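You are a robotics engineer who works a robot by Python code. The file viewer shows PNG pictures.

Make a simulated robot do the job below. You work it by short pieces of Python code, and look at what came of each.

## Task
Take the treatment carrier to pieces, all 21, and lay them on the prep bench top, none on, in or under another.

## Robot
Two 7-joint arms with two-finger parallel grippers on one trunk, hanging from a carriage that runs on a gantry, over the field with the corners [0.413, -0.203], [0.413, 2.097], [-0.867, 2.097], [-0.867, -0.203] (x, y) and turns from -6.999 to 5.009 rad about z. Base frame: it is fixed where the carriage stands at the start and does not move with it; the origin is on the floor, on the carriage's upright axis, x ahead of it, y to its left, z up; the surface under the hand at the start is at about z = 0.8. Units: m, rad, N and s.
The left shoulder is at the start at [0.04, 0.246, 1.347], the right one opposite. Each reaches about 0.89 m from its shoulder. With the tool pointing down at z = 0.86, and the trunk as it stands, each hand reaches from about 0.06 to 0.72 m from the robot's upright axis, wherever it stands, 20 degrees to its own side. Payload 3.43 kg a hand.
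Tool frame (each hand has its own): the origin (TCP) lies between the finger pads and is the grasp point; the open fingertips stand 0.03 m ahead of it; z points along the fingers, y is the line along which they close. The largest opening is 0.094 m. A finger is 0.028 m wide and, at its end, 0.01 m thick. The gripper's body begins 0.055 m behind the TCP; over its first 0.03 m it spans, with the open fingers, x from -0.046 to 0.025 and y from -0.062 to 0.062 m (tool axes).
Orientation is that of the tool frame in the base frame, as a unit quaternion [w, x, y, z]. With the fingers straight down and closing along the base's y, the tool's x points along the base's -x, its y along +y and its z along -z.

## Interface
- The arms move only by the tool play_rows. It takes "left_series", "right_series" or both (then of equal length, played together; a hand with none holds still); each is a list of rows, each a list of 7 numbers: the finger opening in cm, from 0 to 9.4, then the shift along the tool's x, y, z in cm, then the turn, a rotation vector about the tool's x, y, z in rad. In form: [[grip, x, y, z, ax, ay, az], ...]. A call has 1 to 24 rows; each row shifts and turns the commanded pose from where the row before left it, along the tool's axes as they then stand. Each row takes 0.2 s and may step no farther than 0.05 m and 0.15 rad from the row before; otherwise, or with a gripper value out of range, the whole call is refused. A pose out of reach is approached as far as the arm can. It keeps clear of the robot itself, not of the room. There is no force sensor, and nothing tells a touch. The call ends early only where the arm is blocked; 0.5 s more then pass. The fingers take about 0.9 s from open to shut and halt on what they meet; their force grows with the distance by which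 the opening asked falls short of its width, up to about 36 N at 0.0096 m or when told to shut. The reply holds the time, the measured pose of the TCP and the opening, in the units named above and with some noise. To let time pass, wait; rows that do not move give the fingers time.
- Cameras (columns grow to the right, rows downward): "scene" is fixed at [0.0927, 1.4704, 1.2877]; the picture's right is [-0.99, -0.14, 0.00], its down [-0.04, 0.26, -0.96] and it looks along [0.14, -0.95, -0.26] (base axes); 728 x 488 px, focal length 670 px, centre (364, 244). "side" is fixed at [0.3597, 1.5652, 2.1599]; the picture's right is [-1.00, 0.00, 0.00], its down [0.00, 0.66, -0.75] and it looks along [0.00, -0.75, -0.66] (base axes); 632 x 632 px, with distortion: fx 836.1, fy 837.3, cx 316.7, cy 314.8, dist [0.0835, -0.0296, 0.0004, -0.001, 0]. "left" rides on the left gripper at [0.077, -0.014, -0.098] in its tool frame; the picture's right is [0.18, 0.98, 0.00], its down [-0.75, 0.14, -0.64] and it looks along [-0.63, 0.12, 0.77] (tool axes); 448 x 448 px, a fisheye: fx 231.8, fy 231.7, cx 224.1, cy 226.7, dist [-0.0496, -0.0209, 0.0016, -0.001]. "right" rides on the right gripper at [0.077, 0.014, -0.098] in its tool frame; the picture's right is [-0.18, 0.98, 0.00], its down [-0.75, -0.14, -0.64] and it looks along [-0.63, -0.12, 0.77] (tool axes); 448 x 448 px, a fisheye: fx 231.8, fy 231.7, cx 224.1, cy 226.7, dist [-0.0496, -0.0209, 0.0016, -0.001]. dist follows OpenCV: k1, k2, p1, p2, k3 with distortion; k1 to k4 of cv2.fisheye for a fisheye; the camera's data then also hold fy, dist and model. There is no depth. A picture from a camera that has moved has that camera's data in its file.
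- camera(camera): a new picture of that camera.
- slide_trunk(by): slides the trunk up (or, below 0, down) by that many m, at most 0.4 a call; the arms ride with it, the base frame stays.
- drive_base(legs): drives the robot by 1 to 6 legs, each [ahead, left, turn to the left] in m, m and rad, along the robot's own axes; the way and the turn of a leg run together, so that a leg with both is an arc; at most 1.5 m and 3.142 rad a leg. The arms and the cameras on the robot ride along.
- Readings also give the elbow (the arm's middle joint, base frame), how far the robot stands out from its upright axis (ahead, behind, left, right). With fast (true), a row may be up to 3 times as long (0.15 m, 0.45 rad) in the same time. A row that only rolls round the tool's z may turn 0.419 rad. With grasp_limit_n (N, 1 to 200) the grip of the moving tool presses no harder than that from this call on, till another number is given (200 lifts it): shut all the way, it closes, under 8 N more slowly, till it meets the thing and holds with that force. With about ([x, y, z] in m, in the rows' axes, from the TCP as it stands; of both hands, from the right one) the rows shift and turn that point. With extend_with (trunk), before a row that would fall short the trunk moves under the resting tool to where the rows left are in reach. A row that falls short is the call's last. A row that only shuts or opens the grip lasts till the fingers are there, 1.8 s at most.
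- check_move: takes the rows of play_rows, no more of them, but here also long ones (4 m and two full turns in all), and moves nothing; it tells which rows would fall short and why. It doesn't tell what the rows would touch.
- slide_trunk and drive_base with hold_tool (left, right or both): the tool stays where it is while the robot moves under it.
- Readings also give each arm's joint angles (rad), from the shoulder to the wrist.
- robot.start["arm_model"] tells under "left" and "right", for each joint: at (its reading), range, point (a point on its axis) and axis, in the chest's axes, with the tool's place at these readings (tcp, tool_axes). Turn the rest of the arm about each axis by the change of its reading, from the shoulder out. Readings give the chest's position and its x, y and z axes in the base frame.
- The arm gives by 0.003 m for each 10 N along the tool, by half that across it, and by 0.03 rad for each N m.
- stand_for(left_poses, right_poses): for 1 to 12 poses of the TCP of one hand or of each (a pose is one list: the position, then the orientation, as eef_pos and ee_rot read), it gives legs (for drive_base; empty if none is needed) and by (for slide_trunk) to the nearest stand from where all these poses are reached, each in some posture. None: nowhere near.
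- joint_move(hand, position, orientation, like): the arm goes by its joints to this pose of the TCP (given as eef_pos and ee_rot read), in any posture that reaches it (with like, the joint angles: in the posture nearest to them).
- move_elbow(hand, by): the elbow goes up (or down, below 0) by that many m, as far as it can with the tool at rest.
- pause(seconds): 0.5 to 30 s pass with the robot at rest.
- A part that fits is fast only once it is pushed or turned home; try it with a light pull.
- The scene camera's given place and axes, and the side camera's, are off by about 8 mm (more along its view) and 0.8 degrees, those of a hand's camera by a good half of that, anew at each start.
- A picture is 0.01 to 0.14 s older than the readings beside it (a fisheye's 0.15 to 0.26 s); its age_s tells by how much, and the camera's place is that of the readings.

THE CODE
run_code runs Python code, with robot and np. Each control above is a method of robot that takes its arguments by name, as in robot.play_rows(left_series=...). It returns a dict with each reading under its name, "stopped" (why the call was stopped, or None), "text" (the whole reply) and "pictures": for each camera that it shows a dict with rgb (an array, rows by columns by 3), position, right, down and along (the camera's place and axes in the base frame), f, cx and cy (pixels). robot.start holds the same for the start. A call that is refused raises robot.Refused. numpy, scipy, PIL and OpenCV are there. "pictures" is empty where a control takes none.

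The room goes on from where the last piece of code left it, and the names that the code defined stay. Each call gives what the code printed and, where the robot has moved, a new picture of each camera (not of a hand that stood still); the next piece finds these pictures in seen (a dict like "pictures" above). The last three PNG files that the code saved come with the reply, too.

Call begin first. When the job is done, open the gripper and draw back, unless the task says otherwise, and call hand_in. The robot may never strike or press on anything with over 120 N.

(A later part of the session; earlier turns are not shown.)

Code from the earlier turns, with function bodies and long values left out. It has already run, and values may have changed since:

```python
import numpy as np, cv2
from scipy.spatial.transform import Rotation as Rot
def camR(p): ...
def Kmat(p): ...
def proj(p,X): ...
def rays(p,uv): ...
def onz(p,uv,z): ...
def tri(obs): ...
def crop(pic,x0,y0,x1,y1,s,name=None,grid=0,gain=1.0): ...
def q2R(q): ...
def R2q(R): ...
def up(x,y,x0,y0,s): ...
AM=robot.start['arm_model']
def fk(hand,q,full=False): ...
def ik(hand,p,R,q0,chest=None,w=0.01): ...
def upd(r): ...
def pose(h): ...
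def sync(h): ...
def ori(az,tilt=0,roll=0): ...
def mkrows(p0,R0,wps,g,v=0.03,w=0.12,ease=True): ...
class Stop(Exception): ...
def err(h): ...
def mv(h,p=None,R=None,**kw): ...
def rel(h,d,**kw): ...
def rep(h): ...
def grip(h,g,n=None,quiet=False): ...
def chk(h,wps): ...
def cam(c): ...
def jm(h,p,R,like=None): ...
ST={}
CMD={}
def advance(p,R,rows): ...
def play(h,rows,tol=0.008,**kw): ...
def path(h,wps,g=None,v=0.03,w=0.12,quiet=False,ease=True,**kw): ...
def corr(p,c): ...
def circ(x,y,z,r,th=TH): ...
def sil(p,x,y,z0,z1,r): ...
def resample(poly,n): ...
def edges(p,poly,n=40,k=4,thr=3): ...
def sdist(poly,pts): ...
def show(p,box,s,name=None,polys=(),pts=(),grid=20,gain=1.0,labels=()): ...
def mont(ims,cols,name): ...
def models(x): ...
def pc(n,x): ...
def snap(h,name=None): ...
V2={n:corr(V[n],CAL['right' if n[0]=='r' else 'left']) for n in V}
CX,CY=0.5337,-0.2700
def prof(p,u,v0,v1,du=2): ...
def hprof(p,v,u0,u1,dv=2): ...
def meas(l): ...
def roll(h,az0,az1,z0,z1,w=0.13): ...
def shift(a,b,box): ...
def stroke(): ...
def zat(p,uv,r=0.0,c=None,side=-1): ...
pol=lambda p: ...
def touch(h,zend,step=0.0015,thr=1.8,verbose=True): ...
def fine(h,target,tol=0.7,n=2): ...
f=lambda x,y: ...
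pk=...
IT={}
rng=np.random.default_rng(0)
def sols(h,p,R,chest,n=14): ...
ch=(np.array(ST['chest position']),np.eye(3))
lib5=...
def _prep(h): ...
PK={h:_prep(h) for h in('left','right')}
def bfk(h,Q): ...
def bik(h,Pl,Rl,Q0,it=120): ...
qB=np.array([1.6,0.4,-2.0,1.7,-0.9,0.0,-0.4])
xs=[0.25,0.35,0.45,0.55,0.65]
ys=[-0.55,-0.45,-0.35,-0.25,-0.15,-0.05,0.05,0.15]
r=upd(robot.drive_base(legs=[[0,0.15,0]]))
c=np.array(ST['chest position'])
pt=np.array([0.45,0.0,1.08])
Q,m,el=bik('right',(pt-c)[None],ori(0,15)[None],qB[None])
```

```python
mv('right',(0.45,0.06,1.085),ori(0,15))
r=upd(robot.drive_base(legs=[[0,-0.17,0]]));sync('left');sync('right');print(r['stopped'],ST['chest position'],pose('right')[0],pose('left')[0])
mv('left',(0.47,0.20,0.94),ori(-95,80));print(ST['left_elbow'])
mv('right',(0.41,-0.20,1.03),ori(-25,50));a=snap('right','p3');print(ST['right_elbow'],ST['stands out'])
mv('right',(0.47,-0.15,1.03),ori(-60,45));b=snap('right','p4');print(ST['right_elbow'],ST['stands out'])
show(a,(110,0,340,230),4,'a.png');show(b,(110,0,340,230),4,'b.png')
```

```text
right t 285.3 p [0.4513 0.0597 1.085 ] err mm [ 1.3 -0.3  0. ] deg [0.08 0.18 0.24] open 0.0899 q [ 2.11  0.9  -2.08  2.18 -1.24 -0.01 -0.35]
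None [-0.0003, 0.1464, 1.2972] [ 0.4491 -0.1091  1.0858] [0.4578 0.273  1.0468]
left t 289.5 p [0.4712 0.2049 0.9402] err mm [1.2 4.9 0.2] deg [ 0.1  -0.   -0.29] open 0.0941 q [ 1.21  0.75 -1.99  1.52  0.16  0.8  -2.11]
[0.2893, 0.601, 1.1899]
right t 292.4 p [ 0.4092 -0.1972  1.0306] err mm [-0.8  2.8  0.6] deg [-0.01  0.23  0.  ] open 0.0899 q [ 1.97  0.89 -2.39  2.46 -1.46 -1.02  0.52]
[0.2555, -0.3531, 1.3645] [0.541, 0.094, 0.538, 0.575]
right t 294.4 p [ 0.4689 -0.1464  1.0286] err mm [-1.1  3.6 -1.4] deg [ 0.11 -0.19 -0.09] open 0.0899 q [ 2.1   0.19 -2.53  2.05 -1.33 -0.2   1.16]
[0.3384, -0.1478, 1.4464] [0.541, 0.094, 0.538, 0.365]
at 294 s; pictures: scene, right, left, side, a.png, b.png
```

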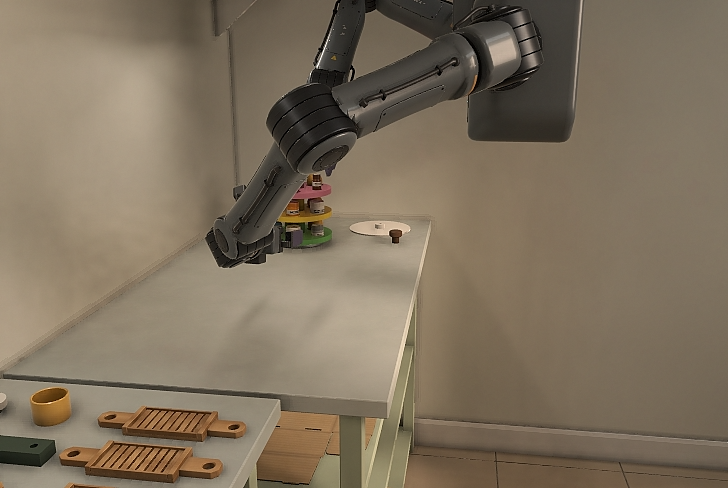

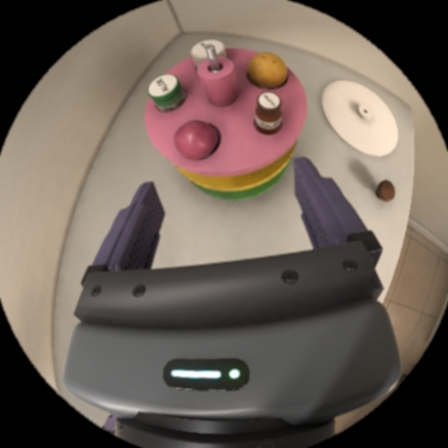

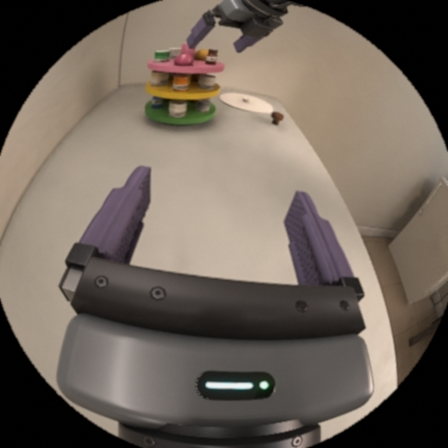

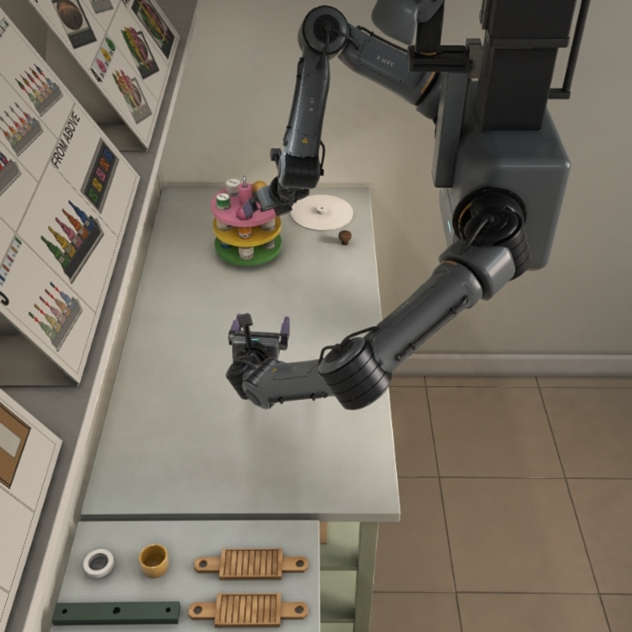

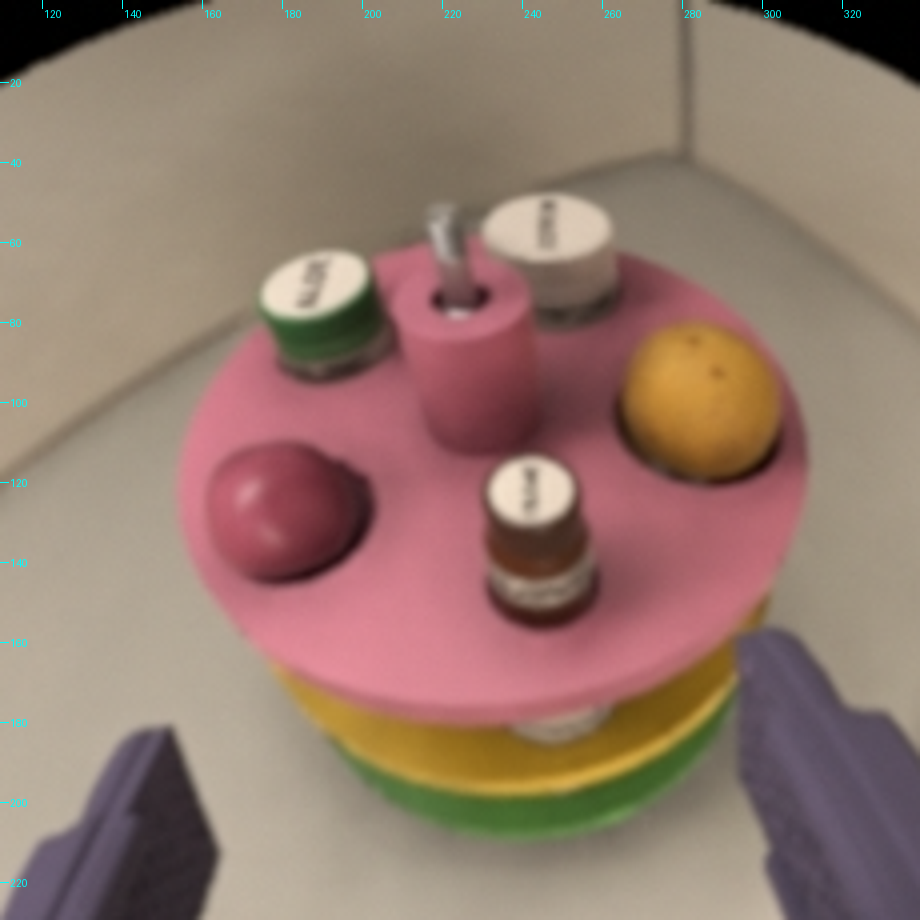

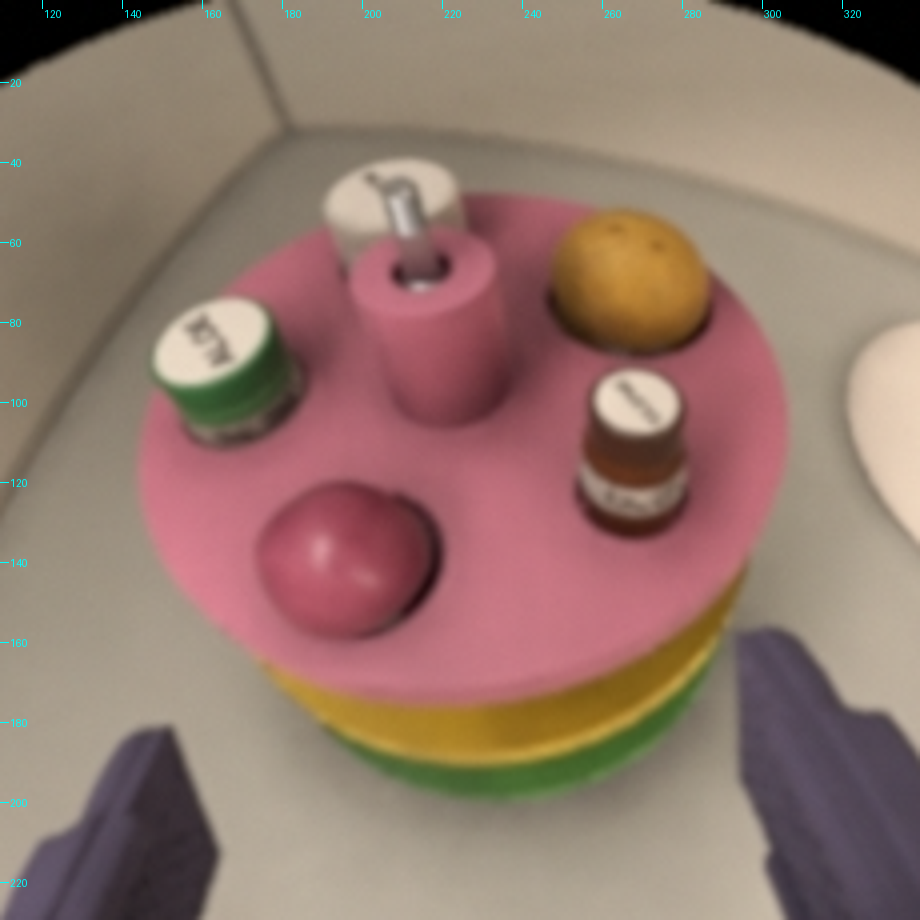

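```python
g=lambda x,y:(110+x/4-.5,y/4-.5)
ex={'aloe':((315,284),(212,342)),'cotton':((547,227),(392,195)),'clove':((531,490),(637,403)),'sponge':((701,401),(630,280)),'egg':((283,511),(343,559))}
for n,(u1,u2,e) in pk.items():
    X,res=tri([(V2['p1'],f(*u1)),(V2['p2'],f(*u2)),(V2['p3'],g(*ex[n][0])),(V2['p4'],g(*ex[n][1]))]);rr=np.linalg.norm(onz(V2['p1'],f(*e),X[2])-X)
    d=X[:2]-[CX,CY];IT[n]=X;print(n,X,res,'dia',round(2*rr,4),'R',np.linalg.norm(d).round(4),'ang',np.degrees(np.arctan2(d[1],d[0])).round(1))
print('rod',tri([(V2['p1'],f(411,321)),(V2['p2'],f(454,594)),(V2['p3'],g(442,212)),(V2['p4'],g(400,186))]))
print('hub',tri([(V2['p1'],f(425,337)),(V2['p2'],f(455,533)),(V2['p3'],g(461,298)),(V2['p4'],g(423,270))]))
ims=[]
for n in('p1','p2','p3','p4'):
    p=V2[n];ims.append(show(p,(130,20,320,220),3,polys=[proj(p,circ(CX,CY,.952,.09)),proj(p,circ(CX,CY,.999,.015))],grid=0))
mont(ims,2,'a.png')
upd(robot.pause(seconds=0.5));rep('right');rep('left')
```

```text
aloe [ 0.5906 -0.2523  0.9776] [[0.4, -0.2], [0.1, 0.7], [0.5, -0.1], [-0.1, 0.3]] dia 0.0343 R 0.0596 ang 17.3
cotton [ 0.5685 -0.3172  0.9794] [[1.1, 0.2], [-0.3, 1.5], [0.8, 0.1], [-0.3, 0.3]] dia 0.0393 R 0.0587 ang -53.6
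clove [ 0.4795 -0.2516  0.9902] [[0.8, 0.5], [0.2, 0.4], [0.2, 0.0], [-1.1, 0.2]] dia 0.0192 R 0.0572 ang 161.2
sponge [ 0.5002 -0.3169  0.9601] [[1.0, 0.4], [0.1, 0.5], [0.0, -0.3], [-0.4, 0.5]] dia 0.0443 R 0.0576 ang -125.5
egg [ 0.5357 -0.2081  0.9562] [[0.6, -0.2], [0.3, 0.2], [-0.2, -0.4], [-0.1, 0.5]] dia 0.043 R 0.0619 ang 88.2
rod (array([ 0.5347, -0.27  ,  1.0278]), [[0.8, 0.8], [-0.2, 0.5], [0.5, -0.2], [-1.0, 0.4]])
hub (array([ 0.5347, -0.2701,  0.9981]), [[0.9, 0.2], [0.0, 0.8], [0.5, -0.2], [-0.6, 0.5]])
right t 294.9 p [ 0.4688 -0.1464  1.0286] err mm [-1.2  3.6 -1.4] deg [ 0.09 -0.13  0.05] open 0.0899 q [ 2.1   0.19 -2.53  2.05 -1.33 -0.2   1.15]
left t 294.9 p [0.4715 0.2045 0.9404] err mm [1.5 4.5 0.4] deg [-0.01 -0.02 -0.07] open 0.0941 q [ 1.22  0.75 -2.    1.51  0.18  0.8  -2.09]
at 295 s; pictures: scene, side, a.png
```

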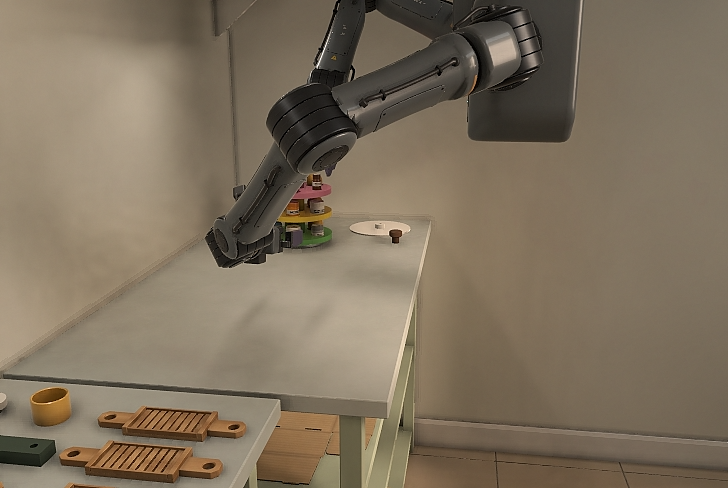

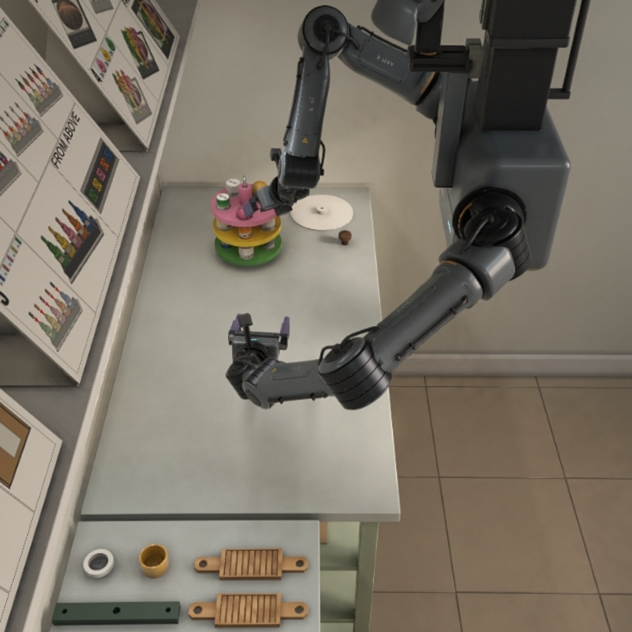

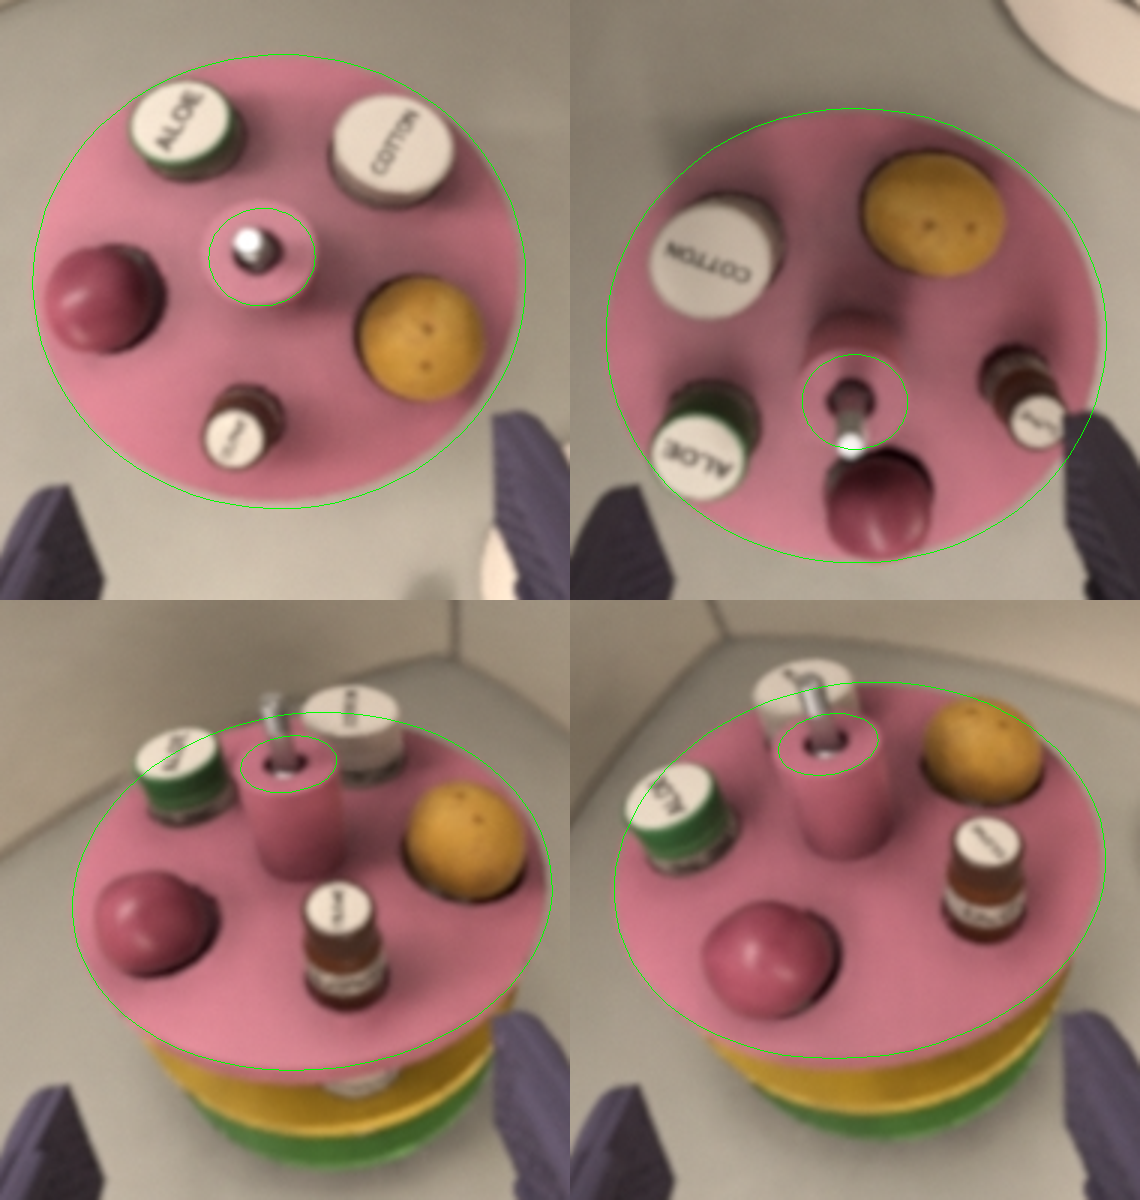

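```python
lib6=r'''
def rebias(h,k=0.5):
    p,R=pose(h);pc,Rc=CMD[h];rv=Rot.from_matrix(R@Rc.T).as_rotvec()
    CMD[h]=(pc+k*(p-pc),Rot.from_rotvec(rv*k*0.5).as_matrix()@Rc)
def toolpt(h,X):
    p,R=pose(h);return R.T@(np.asarray(X)-p)
def around(p,X,half,s,name=None,**kw):
    uv=proj(p,X)[0];return show(p,(uv[0]-half,uv[1]-half,uv[0]+half,uv[1]+half),s,name,**kw)
def hover(xy,az,g,z=1.075,tilt=0):
    mv('right',(xy[0],xy[1],z),ori(az,tilt),g=g,w=0.145);rebias('right')
def descend(xy,z,zmid):
    mv('right',(xy[0],xy[1],zmid),None,v=0.02,quiet=True);rebias('right')
    mv('right',(xy[0],xy[1],z),None,v=0.008)
'''
open('lib6.py','w').write(lib6);exec(lib6)
sync('right');sync('left')
mv('right',(0.47,-0.18,1.085),ori(-30,15),w=0.145);rebias('right')
xy=(0.4797,-0.2514)
hover(xy,-19,4.2)
descend(xy,0.986,1.03)
r=snap('right');l=snap('left')
mont([show(r,(150,120,300,270),4,polys=[sil(r,*xy,.952,.99,.012)]),around(l,(*xy,.97),50,6)],2,'a.png')
```

```text
right t 296.9 p [ 0.4712 -0.18    1.0858] err mm [1.2 0.  0.8] deg [-0.05 -0.11 -0.06] open 0.0899 q [ 2.25  0.88 -2.3   2.06 -1.23  0.02  0.01]
right t 298.4 p [ 0.4784 -0.2541  1.0768] err mm [-1.3 -2.7  1.8] deg [-0.06  0.36 -0.  ] open 0.0419 q [ 2.22  0.94 -2.37  1.74 -1.27  0.32 -0.55]
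right t 301.7 p [ 0.4794 -0.2519  0.9866] err mm [-0.3 -0.5  0.6] deg [-0.12  0.22  0.03] open 0.0419 q [ 1.91  0.98 -2.2   1.69 -1.21  0.14 -0.57]
at 302 s; pictures: scene, right, side, a.png
```

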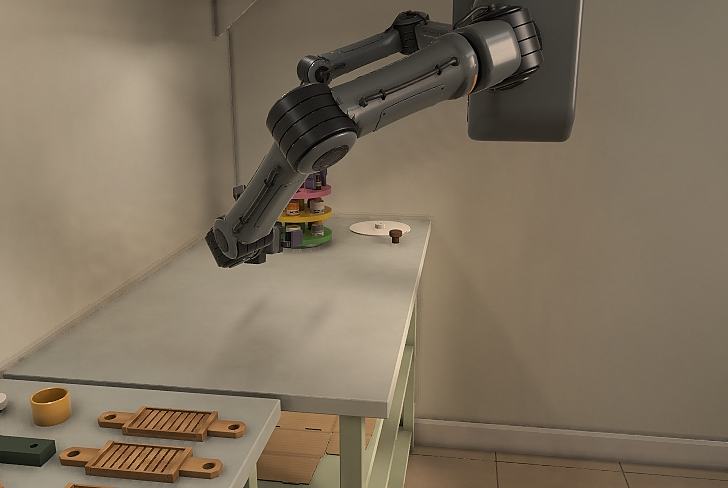

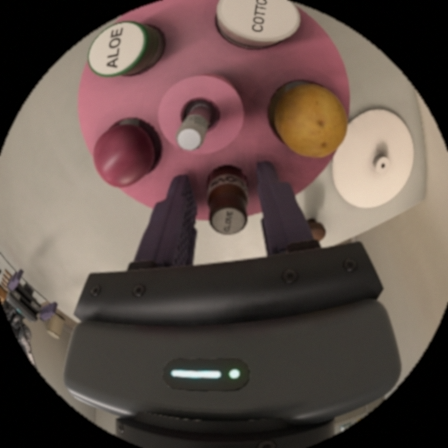

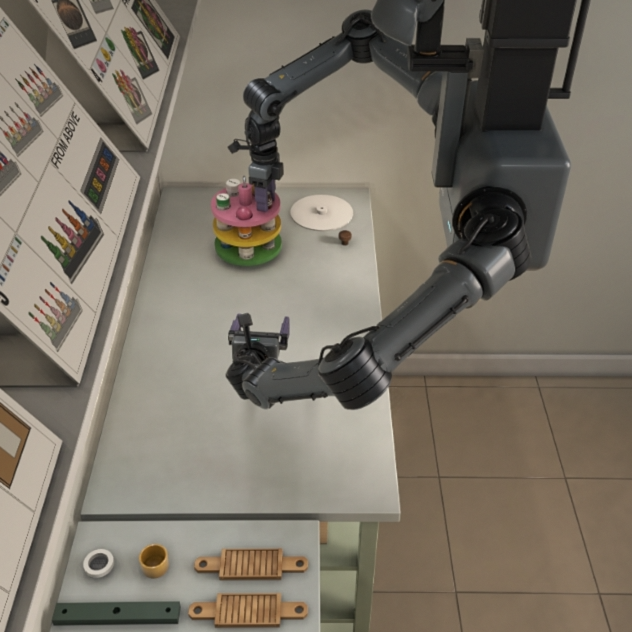

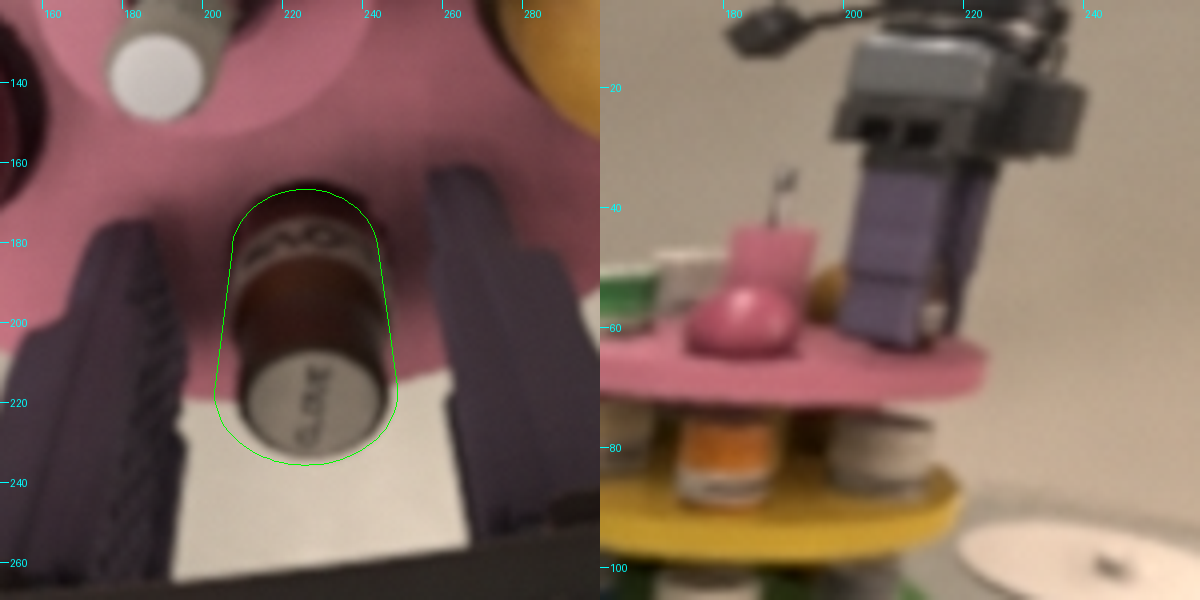

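```python
grip('right',0,n=12);zg=pose('right')[0][2]
rel('right',[0,0,0.02],v=0.004,quiet=True)
rel('right',[0,0,0.04],v=0.015)
w=[((0.42,-0.12,1.02),ori(20,0)),((0.37,-0.09,0.90),ori(80,0))]
path('right',w,w=0.145);rebias('right')
r=snap('right');l=snap('left');P0=pose('right')[0]
mont([show(r,(150,120,300,270),4),around(l,P0-[0,0,.02],30,10,grid=10)],2,'a.png');print(zg,P0,proj(l,P0-[0,0,.02]))
```

```text
right t 303.7 p [ 0.4793 -0.2519  0.9865] err mm [-0.4 -0.5  0.5] deg [-0.12  0.22  0.03] open 0.023 q [ 1.91  0.98 -2.2   1.69 -1.21  0.14 -0.57]
right t 306.8 p [ 0.4789 -0.2501  1.0469] err mm [-0.8  1.3  0.9] deg [-0.12  0.22  0.03] open 0.023 q [ 2.02  1.   -2.15  1.72 -1.34  0.2  -0.58]
right t 310.6 p [ 0.3712 -0.0896  0.8998] err mm [ 1.2  0.4 -0.2] deg [-0.16  0.01  0.02] open 0.023 q [ 1.69  0.79 -2.18  2.09 -1.07 -0.18 -1.75]
0.9865 [ 0.3712 -0.0896  0.8998] [[262.6987 123.2302]]
at 311 s; pictures: scene, right, side, a.png
```

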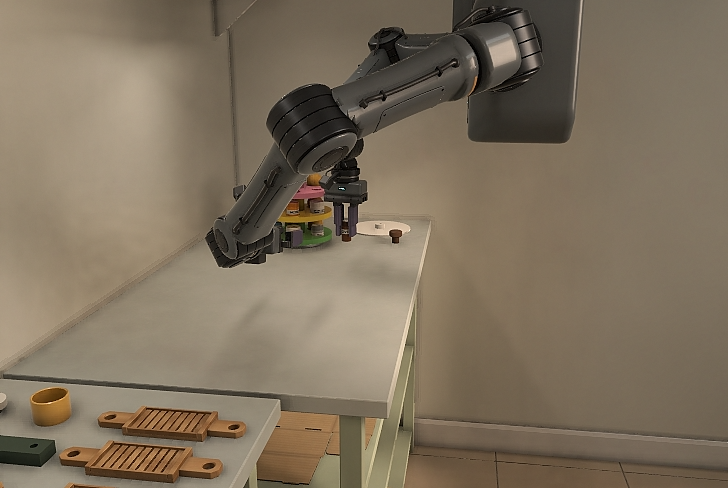

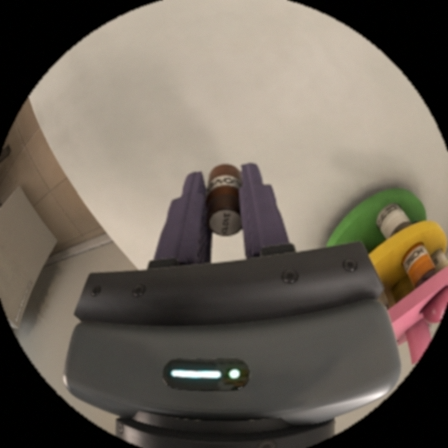

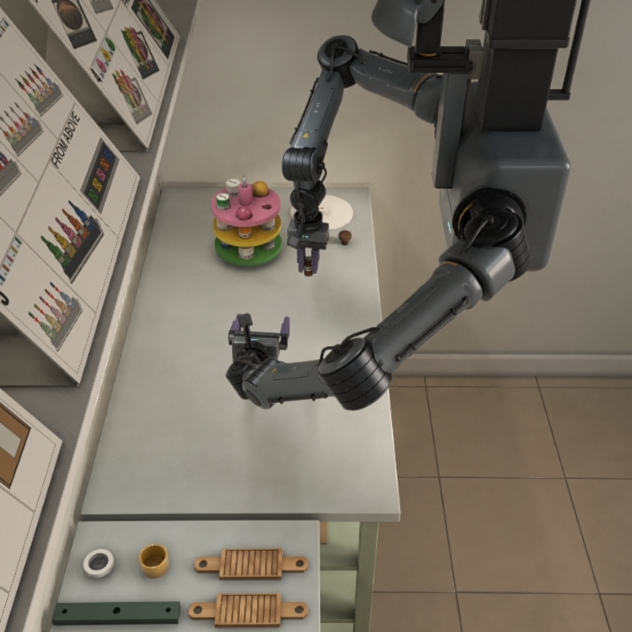

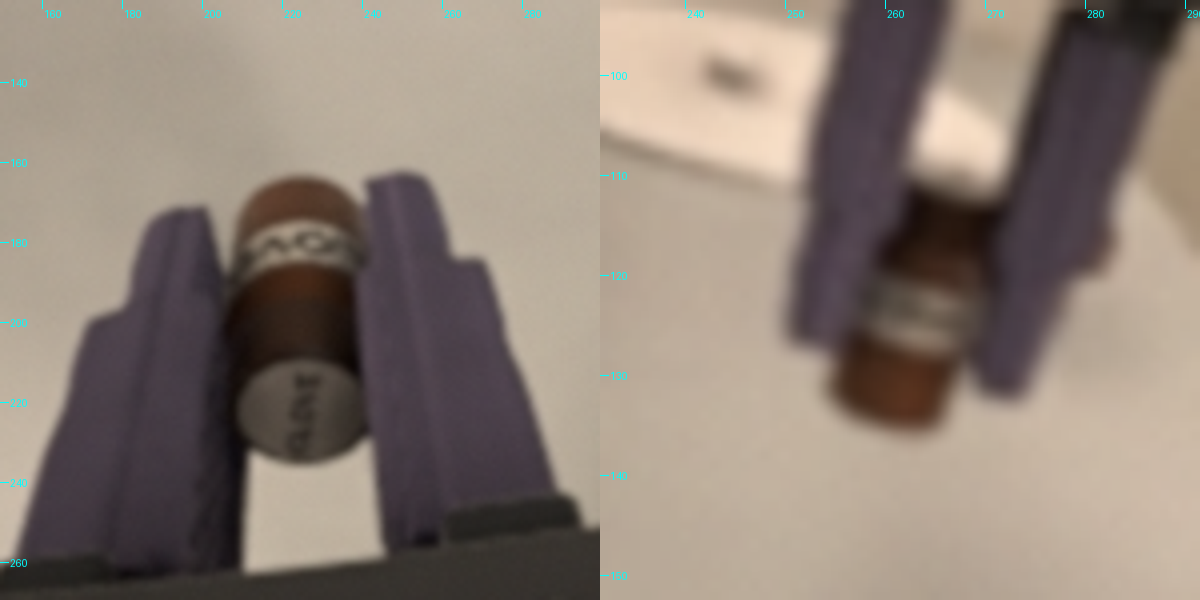

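```python
c=P0[:2]
zb=zat(l,(260.3,135.3),.0115,c);zt=zat(l,(271.3,132.4),.0225,c);print(zb,zt,zat(r,(225,163),.0115,c))
off=0.03+zt[0]-zb[0];print(off)
mv('right',(0.37,-0.09,0.86),None,v=0.015);rebias('right')
mv('right',(0.37,-0.09,0.8+off+0.007),None,v=0.005)
touch('right',0.8+off-0.005)
l=snap('left');r2=snap('right')
mont([show(r2,(150,120,300,270),4),around(l,pose('right')[0]-[0,0,.02],30,10,grid=10)],2,'a.png')
```

```text
(0.8595, 0.0023) (0.8723, 0.0197) (0.8576, 0.0009)
0.04279999999999995
right t 312.0 p [ 0.3703 -0.0896  0.8602] err mm [0.3 0.4 0.2] deg [-0.12  0.01 -0.14] open 0.023 q [ 1.6   0.76 -2.2   2.01 -1.   -0.23 -1.8 ]
right t 312.9 p [ 0.3682 -0.0915  0.8496] err mm [-1.8 -1.5 -0.2] deg [-0.09  0.01  0.05] open 0.023 q [ 1.52  0.77 -2.15  1.98 -1.01 -0.26 -1.83]
[(0.8483, 0.8494, 1.1), (0.8468, 0.8466, -0.2), (0.8453, 0.8445, -0.8), (0.8438, 0.8438, -0.0), (0.8423, 0.8438, 1.5), (0.8408, 0.8437, 2.9)]
at 315 s; pictures: scene, right, side, a.png
```

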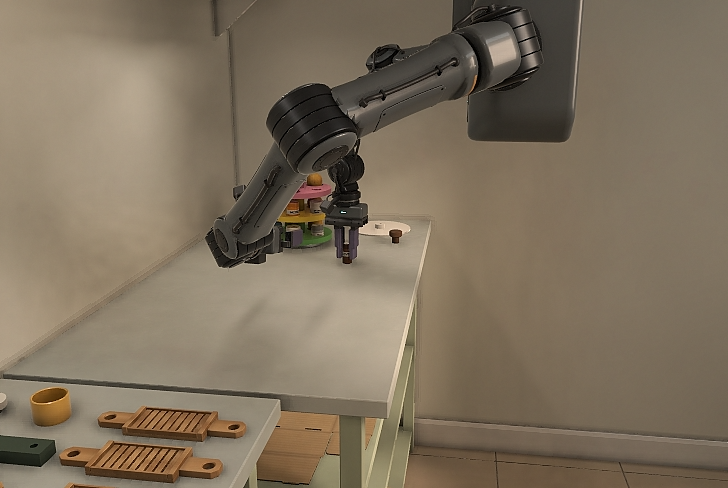

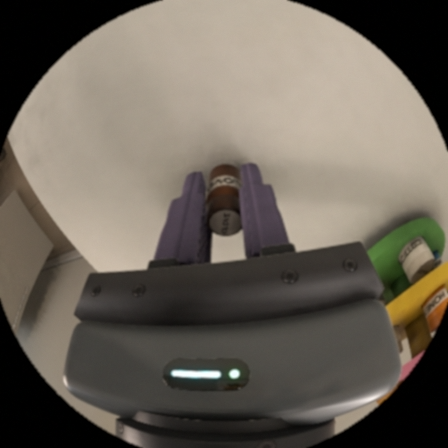

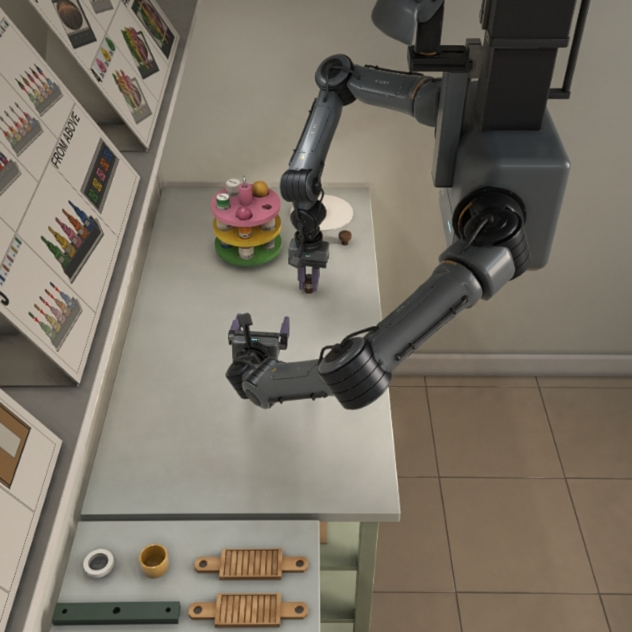

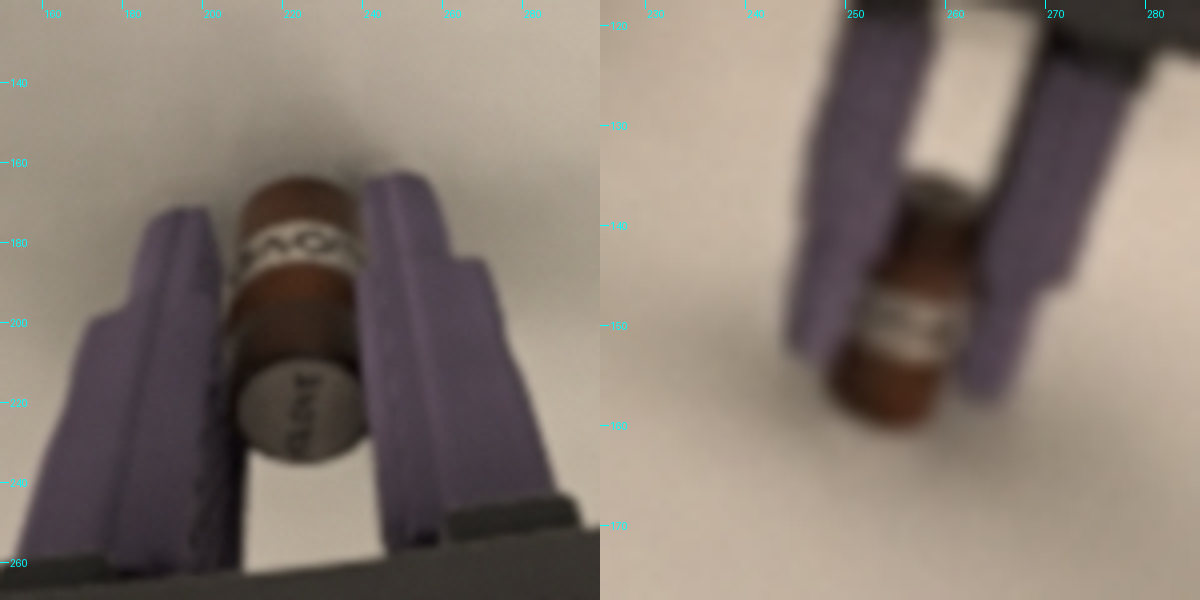

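```python
def release(g,up=0.07):
    p=pose('right')[0];c=CMD['right'][0]
    if p[2]-c[2]>0.0012: rel('right',[0,0,p[2]-c[2]-0.0007],v=0.003,quiet=True)
    grip('right',g,quiet=True);upd(robot.pause(seconds=0.5));rep('right')
    rel('right',[0,0,up],v=0.015,quiet=True);rebias('right')
release(4.4)
r0=snap('right')
mv('right',(0.46,-0.12,1.07),ori(40,0),w=0.145,quiet=True)
xy=(0.5906,-0.2523)
hover(xy,17.5,5.2)
descend(xy,0.9855,1.03)
r=snap('right');l=snap('left')
mont([show(r0,(150,90,300,240),4),show(r,(150,120,300,270),4,polys=[sil(r,*xy,.952,.9776,.017)])],2,'a.png')
```

```text
right t 317.1 p [ 0.3681 -0.0897  0.8434] err mm [-1.9  0.3  0.4] deg [-0.18 -0.07 -0.11] open 0.044 q [ 1.51  0.77 -2.15  1.97 -1.   -0.27 -1.84]
right t 323.4 p [ 0.5916 -0.2526  1.0763] err mm [ 1.  -0.3  1.3] deg [ 0.06  0.36 -0.01] open 0.052 q [ 1.96  0.66 -2.22  1.16 -1.32  0.44 -1.43]
right t 326.6 p [ 0.5904 -0.2539  0.9864] err mm [-0.2 -1.6  0.9] deg [-0.05  0.19 -0.  ] open 0.052 q [ 1.77  0.66 -2.18  1.12 -1.19  0.35 -1.4 ]
at 327 s; pictures: scene, right, side, a.png
```

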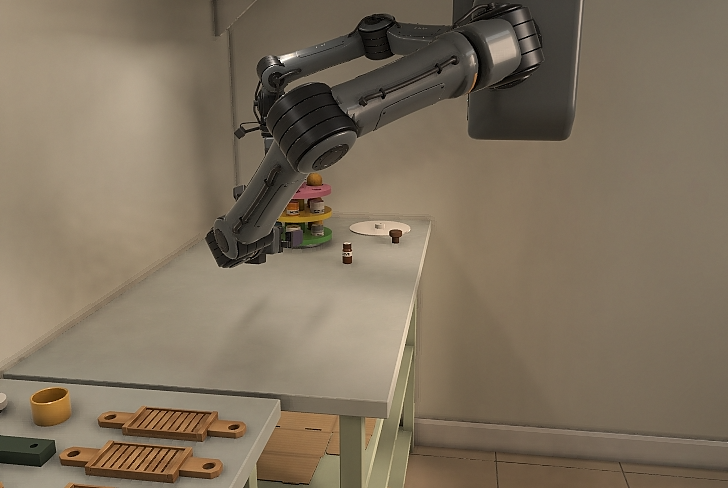

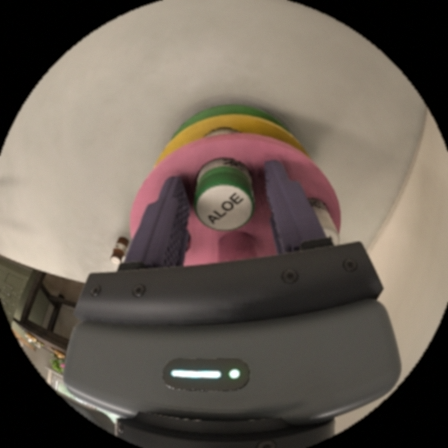

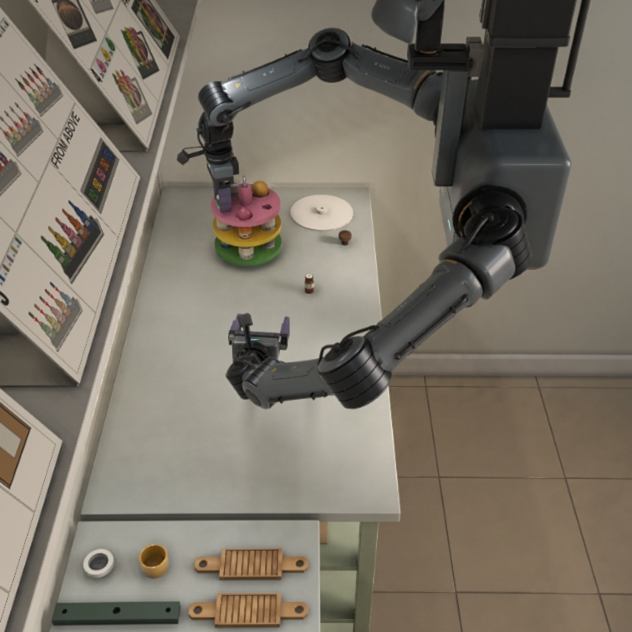

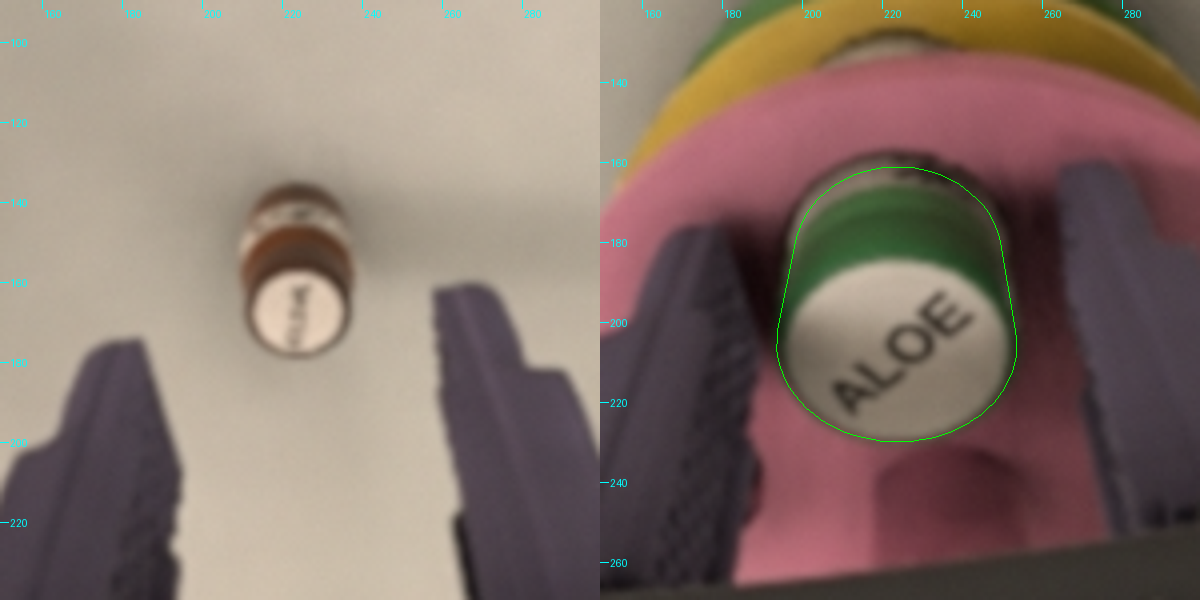

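```python
def lift(ztop,n=12):
    grip('right',0,n=n);zg=pose('right')[0][2]
    rel('right',[0,0,0.018],v=0.004,quiet=True)
    c=CMD['right'][0];mv('right',(c[0],c[1],ztop),None,v=0.02)
    return zg
def setdown(xy,off,az=None):
    R=None if az is None else ori(az,0)
    mv('right',(xy[0],xy[1],0.8+off+0.02),R,v=0.02,quiet=True);rebias('right')
    mv('right',(xy[0],xy[1],0.8+off+0.0065),None,v=0.005,quiet=True)
    log=touch('right',0.8+off-0.004)
    print('contact offset',round(pose('right')[0][2]-0.8,4),'expected',round(off,4),'open',ST['right_opening'])
PLACED={'knob':(0.27,-0.30),'lid':(0.334,-0.448),'clove':(0.37,-0.09)}
zg=lift(1.05);o=ST['right_opening'];assert 0.028<o<0.038
path('right',[((0.57,-0.14,1.05),ori(30,0)),((0.38,-0.09,0.98),ori(60,0)),((0.28,-0.09,0.93),ori(70,0))],w=0.145)
setdown((0.28,-0.09),zg-0.9427)
r=snap('right');l=snap('left')
mont([show(r,(150,120,300,270),4),around(l,pose('right')[0]-[0,0,.02],30,10,grid=10)],2,'a.png')
```

```text
right t 328.4 p [ 0.5907 -0.2522  0.986 ] err mm [0.1 0.1 0.5] deg [-0.05  0.19 -0.  ] open 0.0343 q [ 1.77  0.66 -2.18  1.13 -1.19  0.35 -1.4 ]
right t 331.6 p [ 0.5902 -0.252   1.0497] err mm [-0.4  0.3 -0.3] deg [-0.03  0.07 -0.  ] open 0.0342 q [ 1.88  0.67 -2.17  1.16 -1.3   0.39 -1.43]
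right t 336.2 p [ 0.28   -0.0912  0.928 ] err mm [ 0.  -1.2 -2. ] deg [ 0.01 -0.41  0.21] open 0.0342 q [ 1.68  0.91 -2.15  2.41 -1.18 -0.31 -1.39]
[(0.8483, 0.8485, 0.2), (0.8468, 0.8473, 0.5), (0.8453, 0.8465, 1.2), (0.8438, 0.844, 0.2), (0.8423, 0.8435, 1.2), (0.8408, 0.8434, 2.6)]
contact offset 0.0434 expected 0.0433 open 0.0342
at 342 s; pictures: scene, right, side, a.png
```

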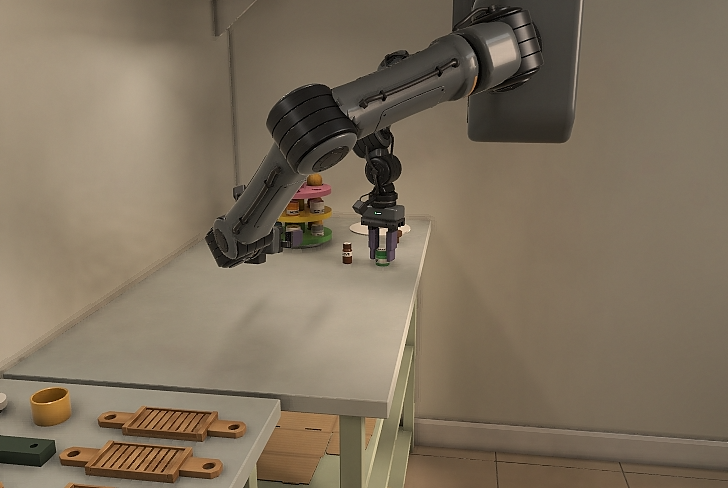

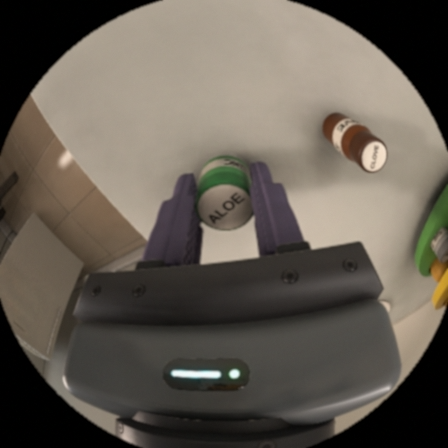

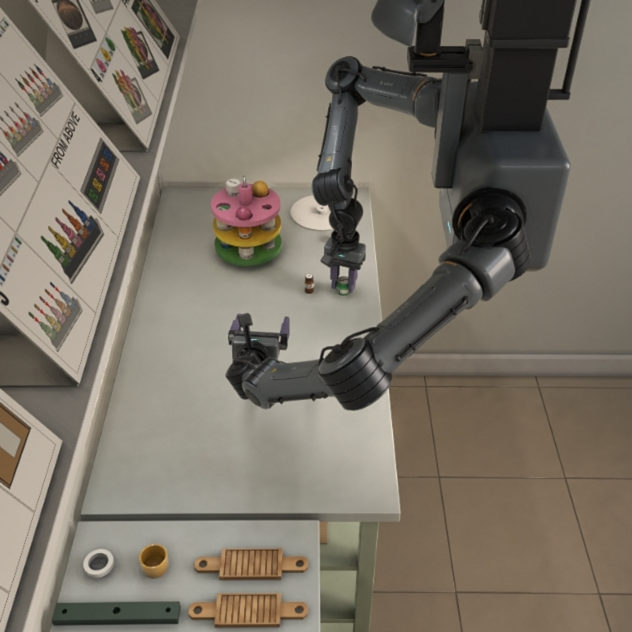

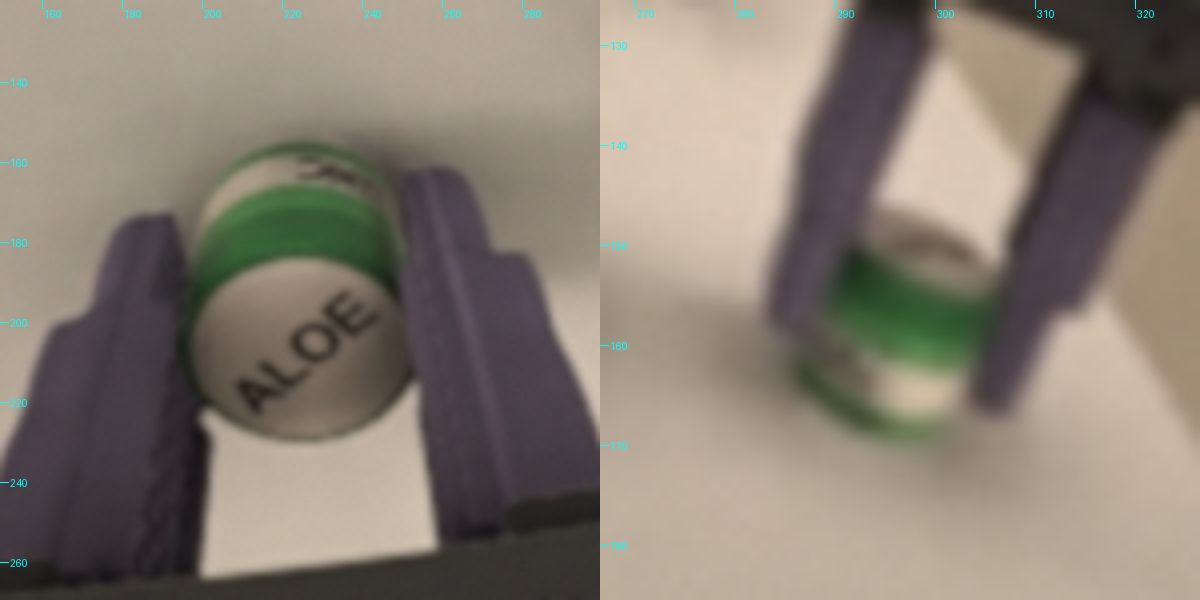

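```python
release(5.2,up=0.08);PLACED['aloe']=(0.28,-0.09)
path('right',[((0.40,-0.10,1.0),ori(40,0)),((0.48,-0.16,1.085),ori(0,0))],w=0.145,quiet=True)
xy=(0.5687,-0.3170)
hover(xy,-54,5.7,z=1.08)
descend(xy,0.9855,1.03);print(ST['right_elbow'],ST['stands out'])
r=snap('right')
show(r,(150,120,300,270),4,'a.png',polys=[sil(r,*xy,.952,.9794,.0195)])
```

```text
right t 343.6 p [ 0.2815 -0.0898  0.8435] err mm [1.5 0.2 0.8] deg [ 0.05 -0.17  0.16] open 0.0522 q [ 1.44  0.86 -2.17  2.22 -1.02 -0.47 -1.56]
right t 350.9 p [ 0.5697 -0.3171  1.0763] err mm [ 1.  -0.1 -3.7] deg [ 0.05  0.1  -0.  ] open 0.057 q [ 1.98  0.77 -2.24  1.15 -1.35  0.42 -0.32]
right t 354.1 p [ 0.5698 -0.3164  0.9859] err mm [1.1 0.6 0.4] deg [-0.05  0.1   0.11] open 0.057 q [ 1.8   0.78 -2.22  1.13 -1.2   0.35 -0.28]
[0.293, -0.319, 1.3366] [0.629, 0.094, 0.538, 0.555]
at 354 s; pictures: scene, right, side, a.png
```

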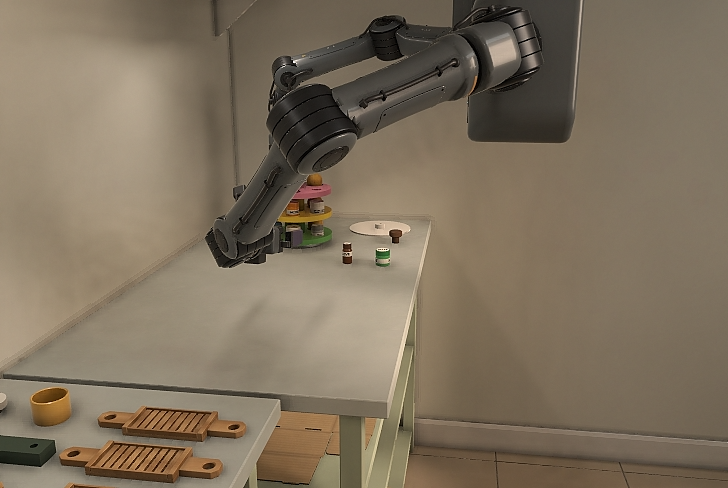

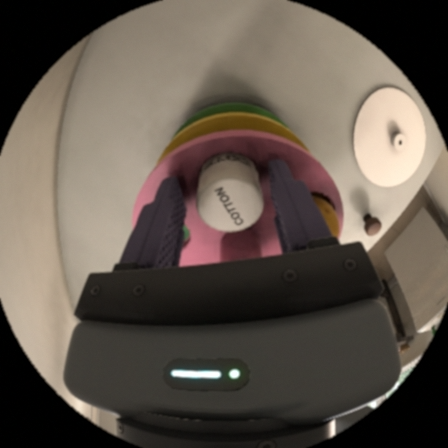

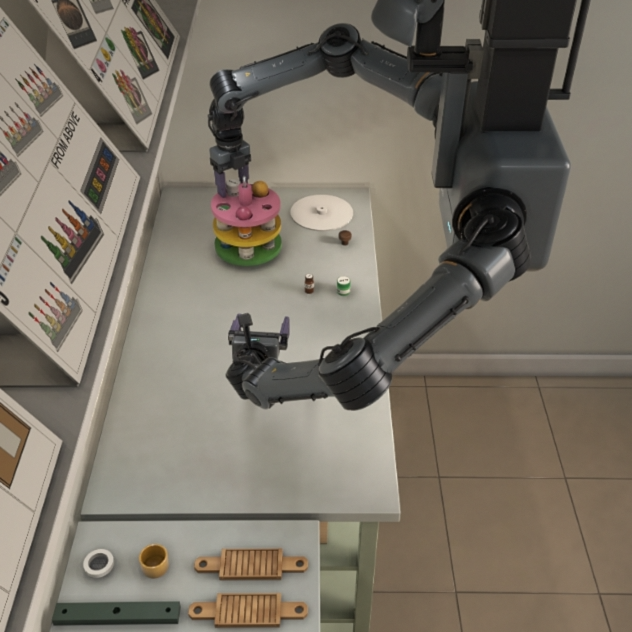

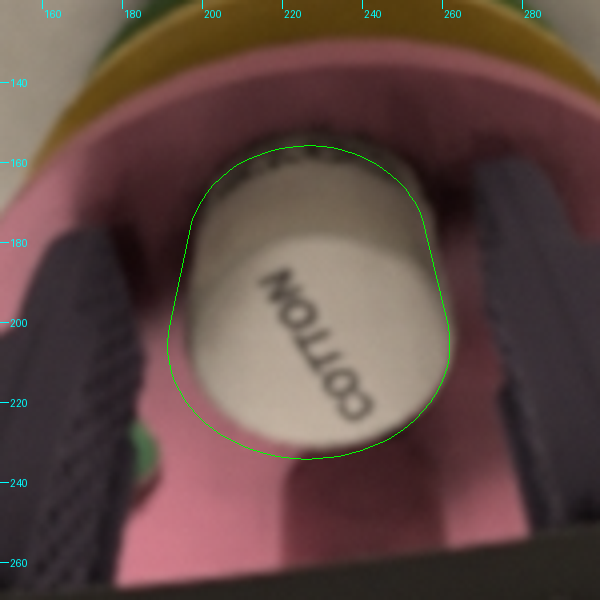

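```python
def tshift(dx,dy):
    R=CMD['right'][1];rel('right',R@np.array([dx,dy,0]),v=0.003,quiet=True)
tshift(0,0.002)
zg=lift(1.095);o=ST['right_opening'];assert 0.032<o<0.042
path('right',[((0.50,-0.15,1.09),ori(0,0)),((0.38,-0.02,0.98),ori(50,0)),((0.28,0.0,0.93),ori(60,0))],w=0.145)
setdown((0.28,0.0),zg-0.9427)
r=snap('right');l=snap('left')
mont([show(r,(150,120,300,270),4),around(l,pose('right')[0]-[0,0,.02],30,10,grid=10)],2,'a.png')
```

```text
right t 356.8 p [ 0.5664 -0.3177  0.9855] err mm [-0.7  0.5 -0. ] deg [-0.05  0.1  -0.04] open 0.0373 q [ 1.8   0.78 -2.22  1.14 -1.2   0.35 -0.27]
right t 360.3 p [ 0.5677 -0.3185  1.0959] err mm [ 0.6 -0.3  0.9] deg [-0.05  0.1  -0.04] open 0.0373 q [ 2.01  0.77 -2.23  1.14 -1.4   0.42 -0.34]
right t 365.5 p [0.2798 0.0008 0.9306] err mm [-0.2  0.8  0.6] deg [ 0.21 -0.14  0.  ] open 0.0373 q [ 1.77  0.48 -2.21  2.37 -1.04 -0.24 -0.87]
[(0.8478, 0.8472, -0.6), (0.8463, 0.8473, 1.0), (0.8448, 0.8454, 0.6), (0.8433, 0.844, 0.7), (0.8418, 0.8448, 3.0)]
contact offset 0.0448 expected 0.0428 open 0.0373
at 371 s; pictures: scene, right, side, a.png
```

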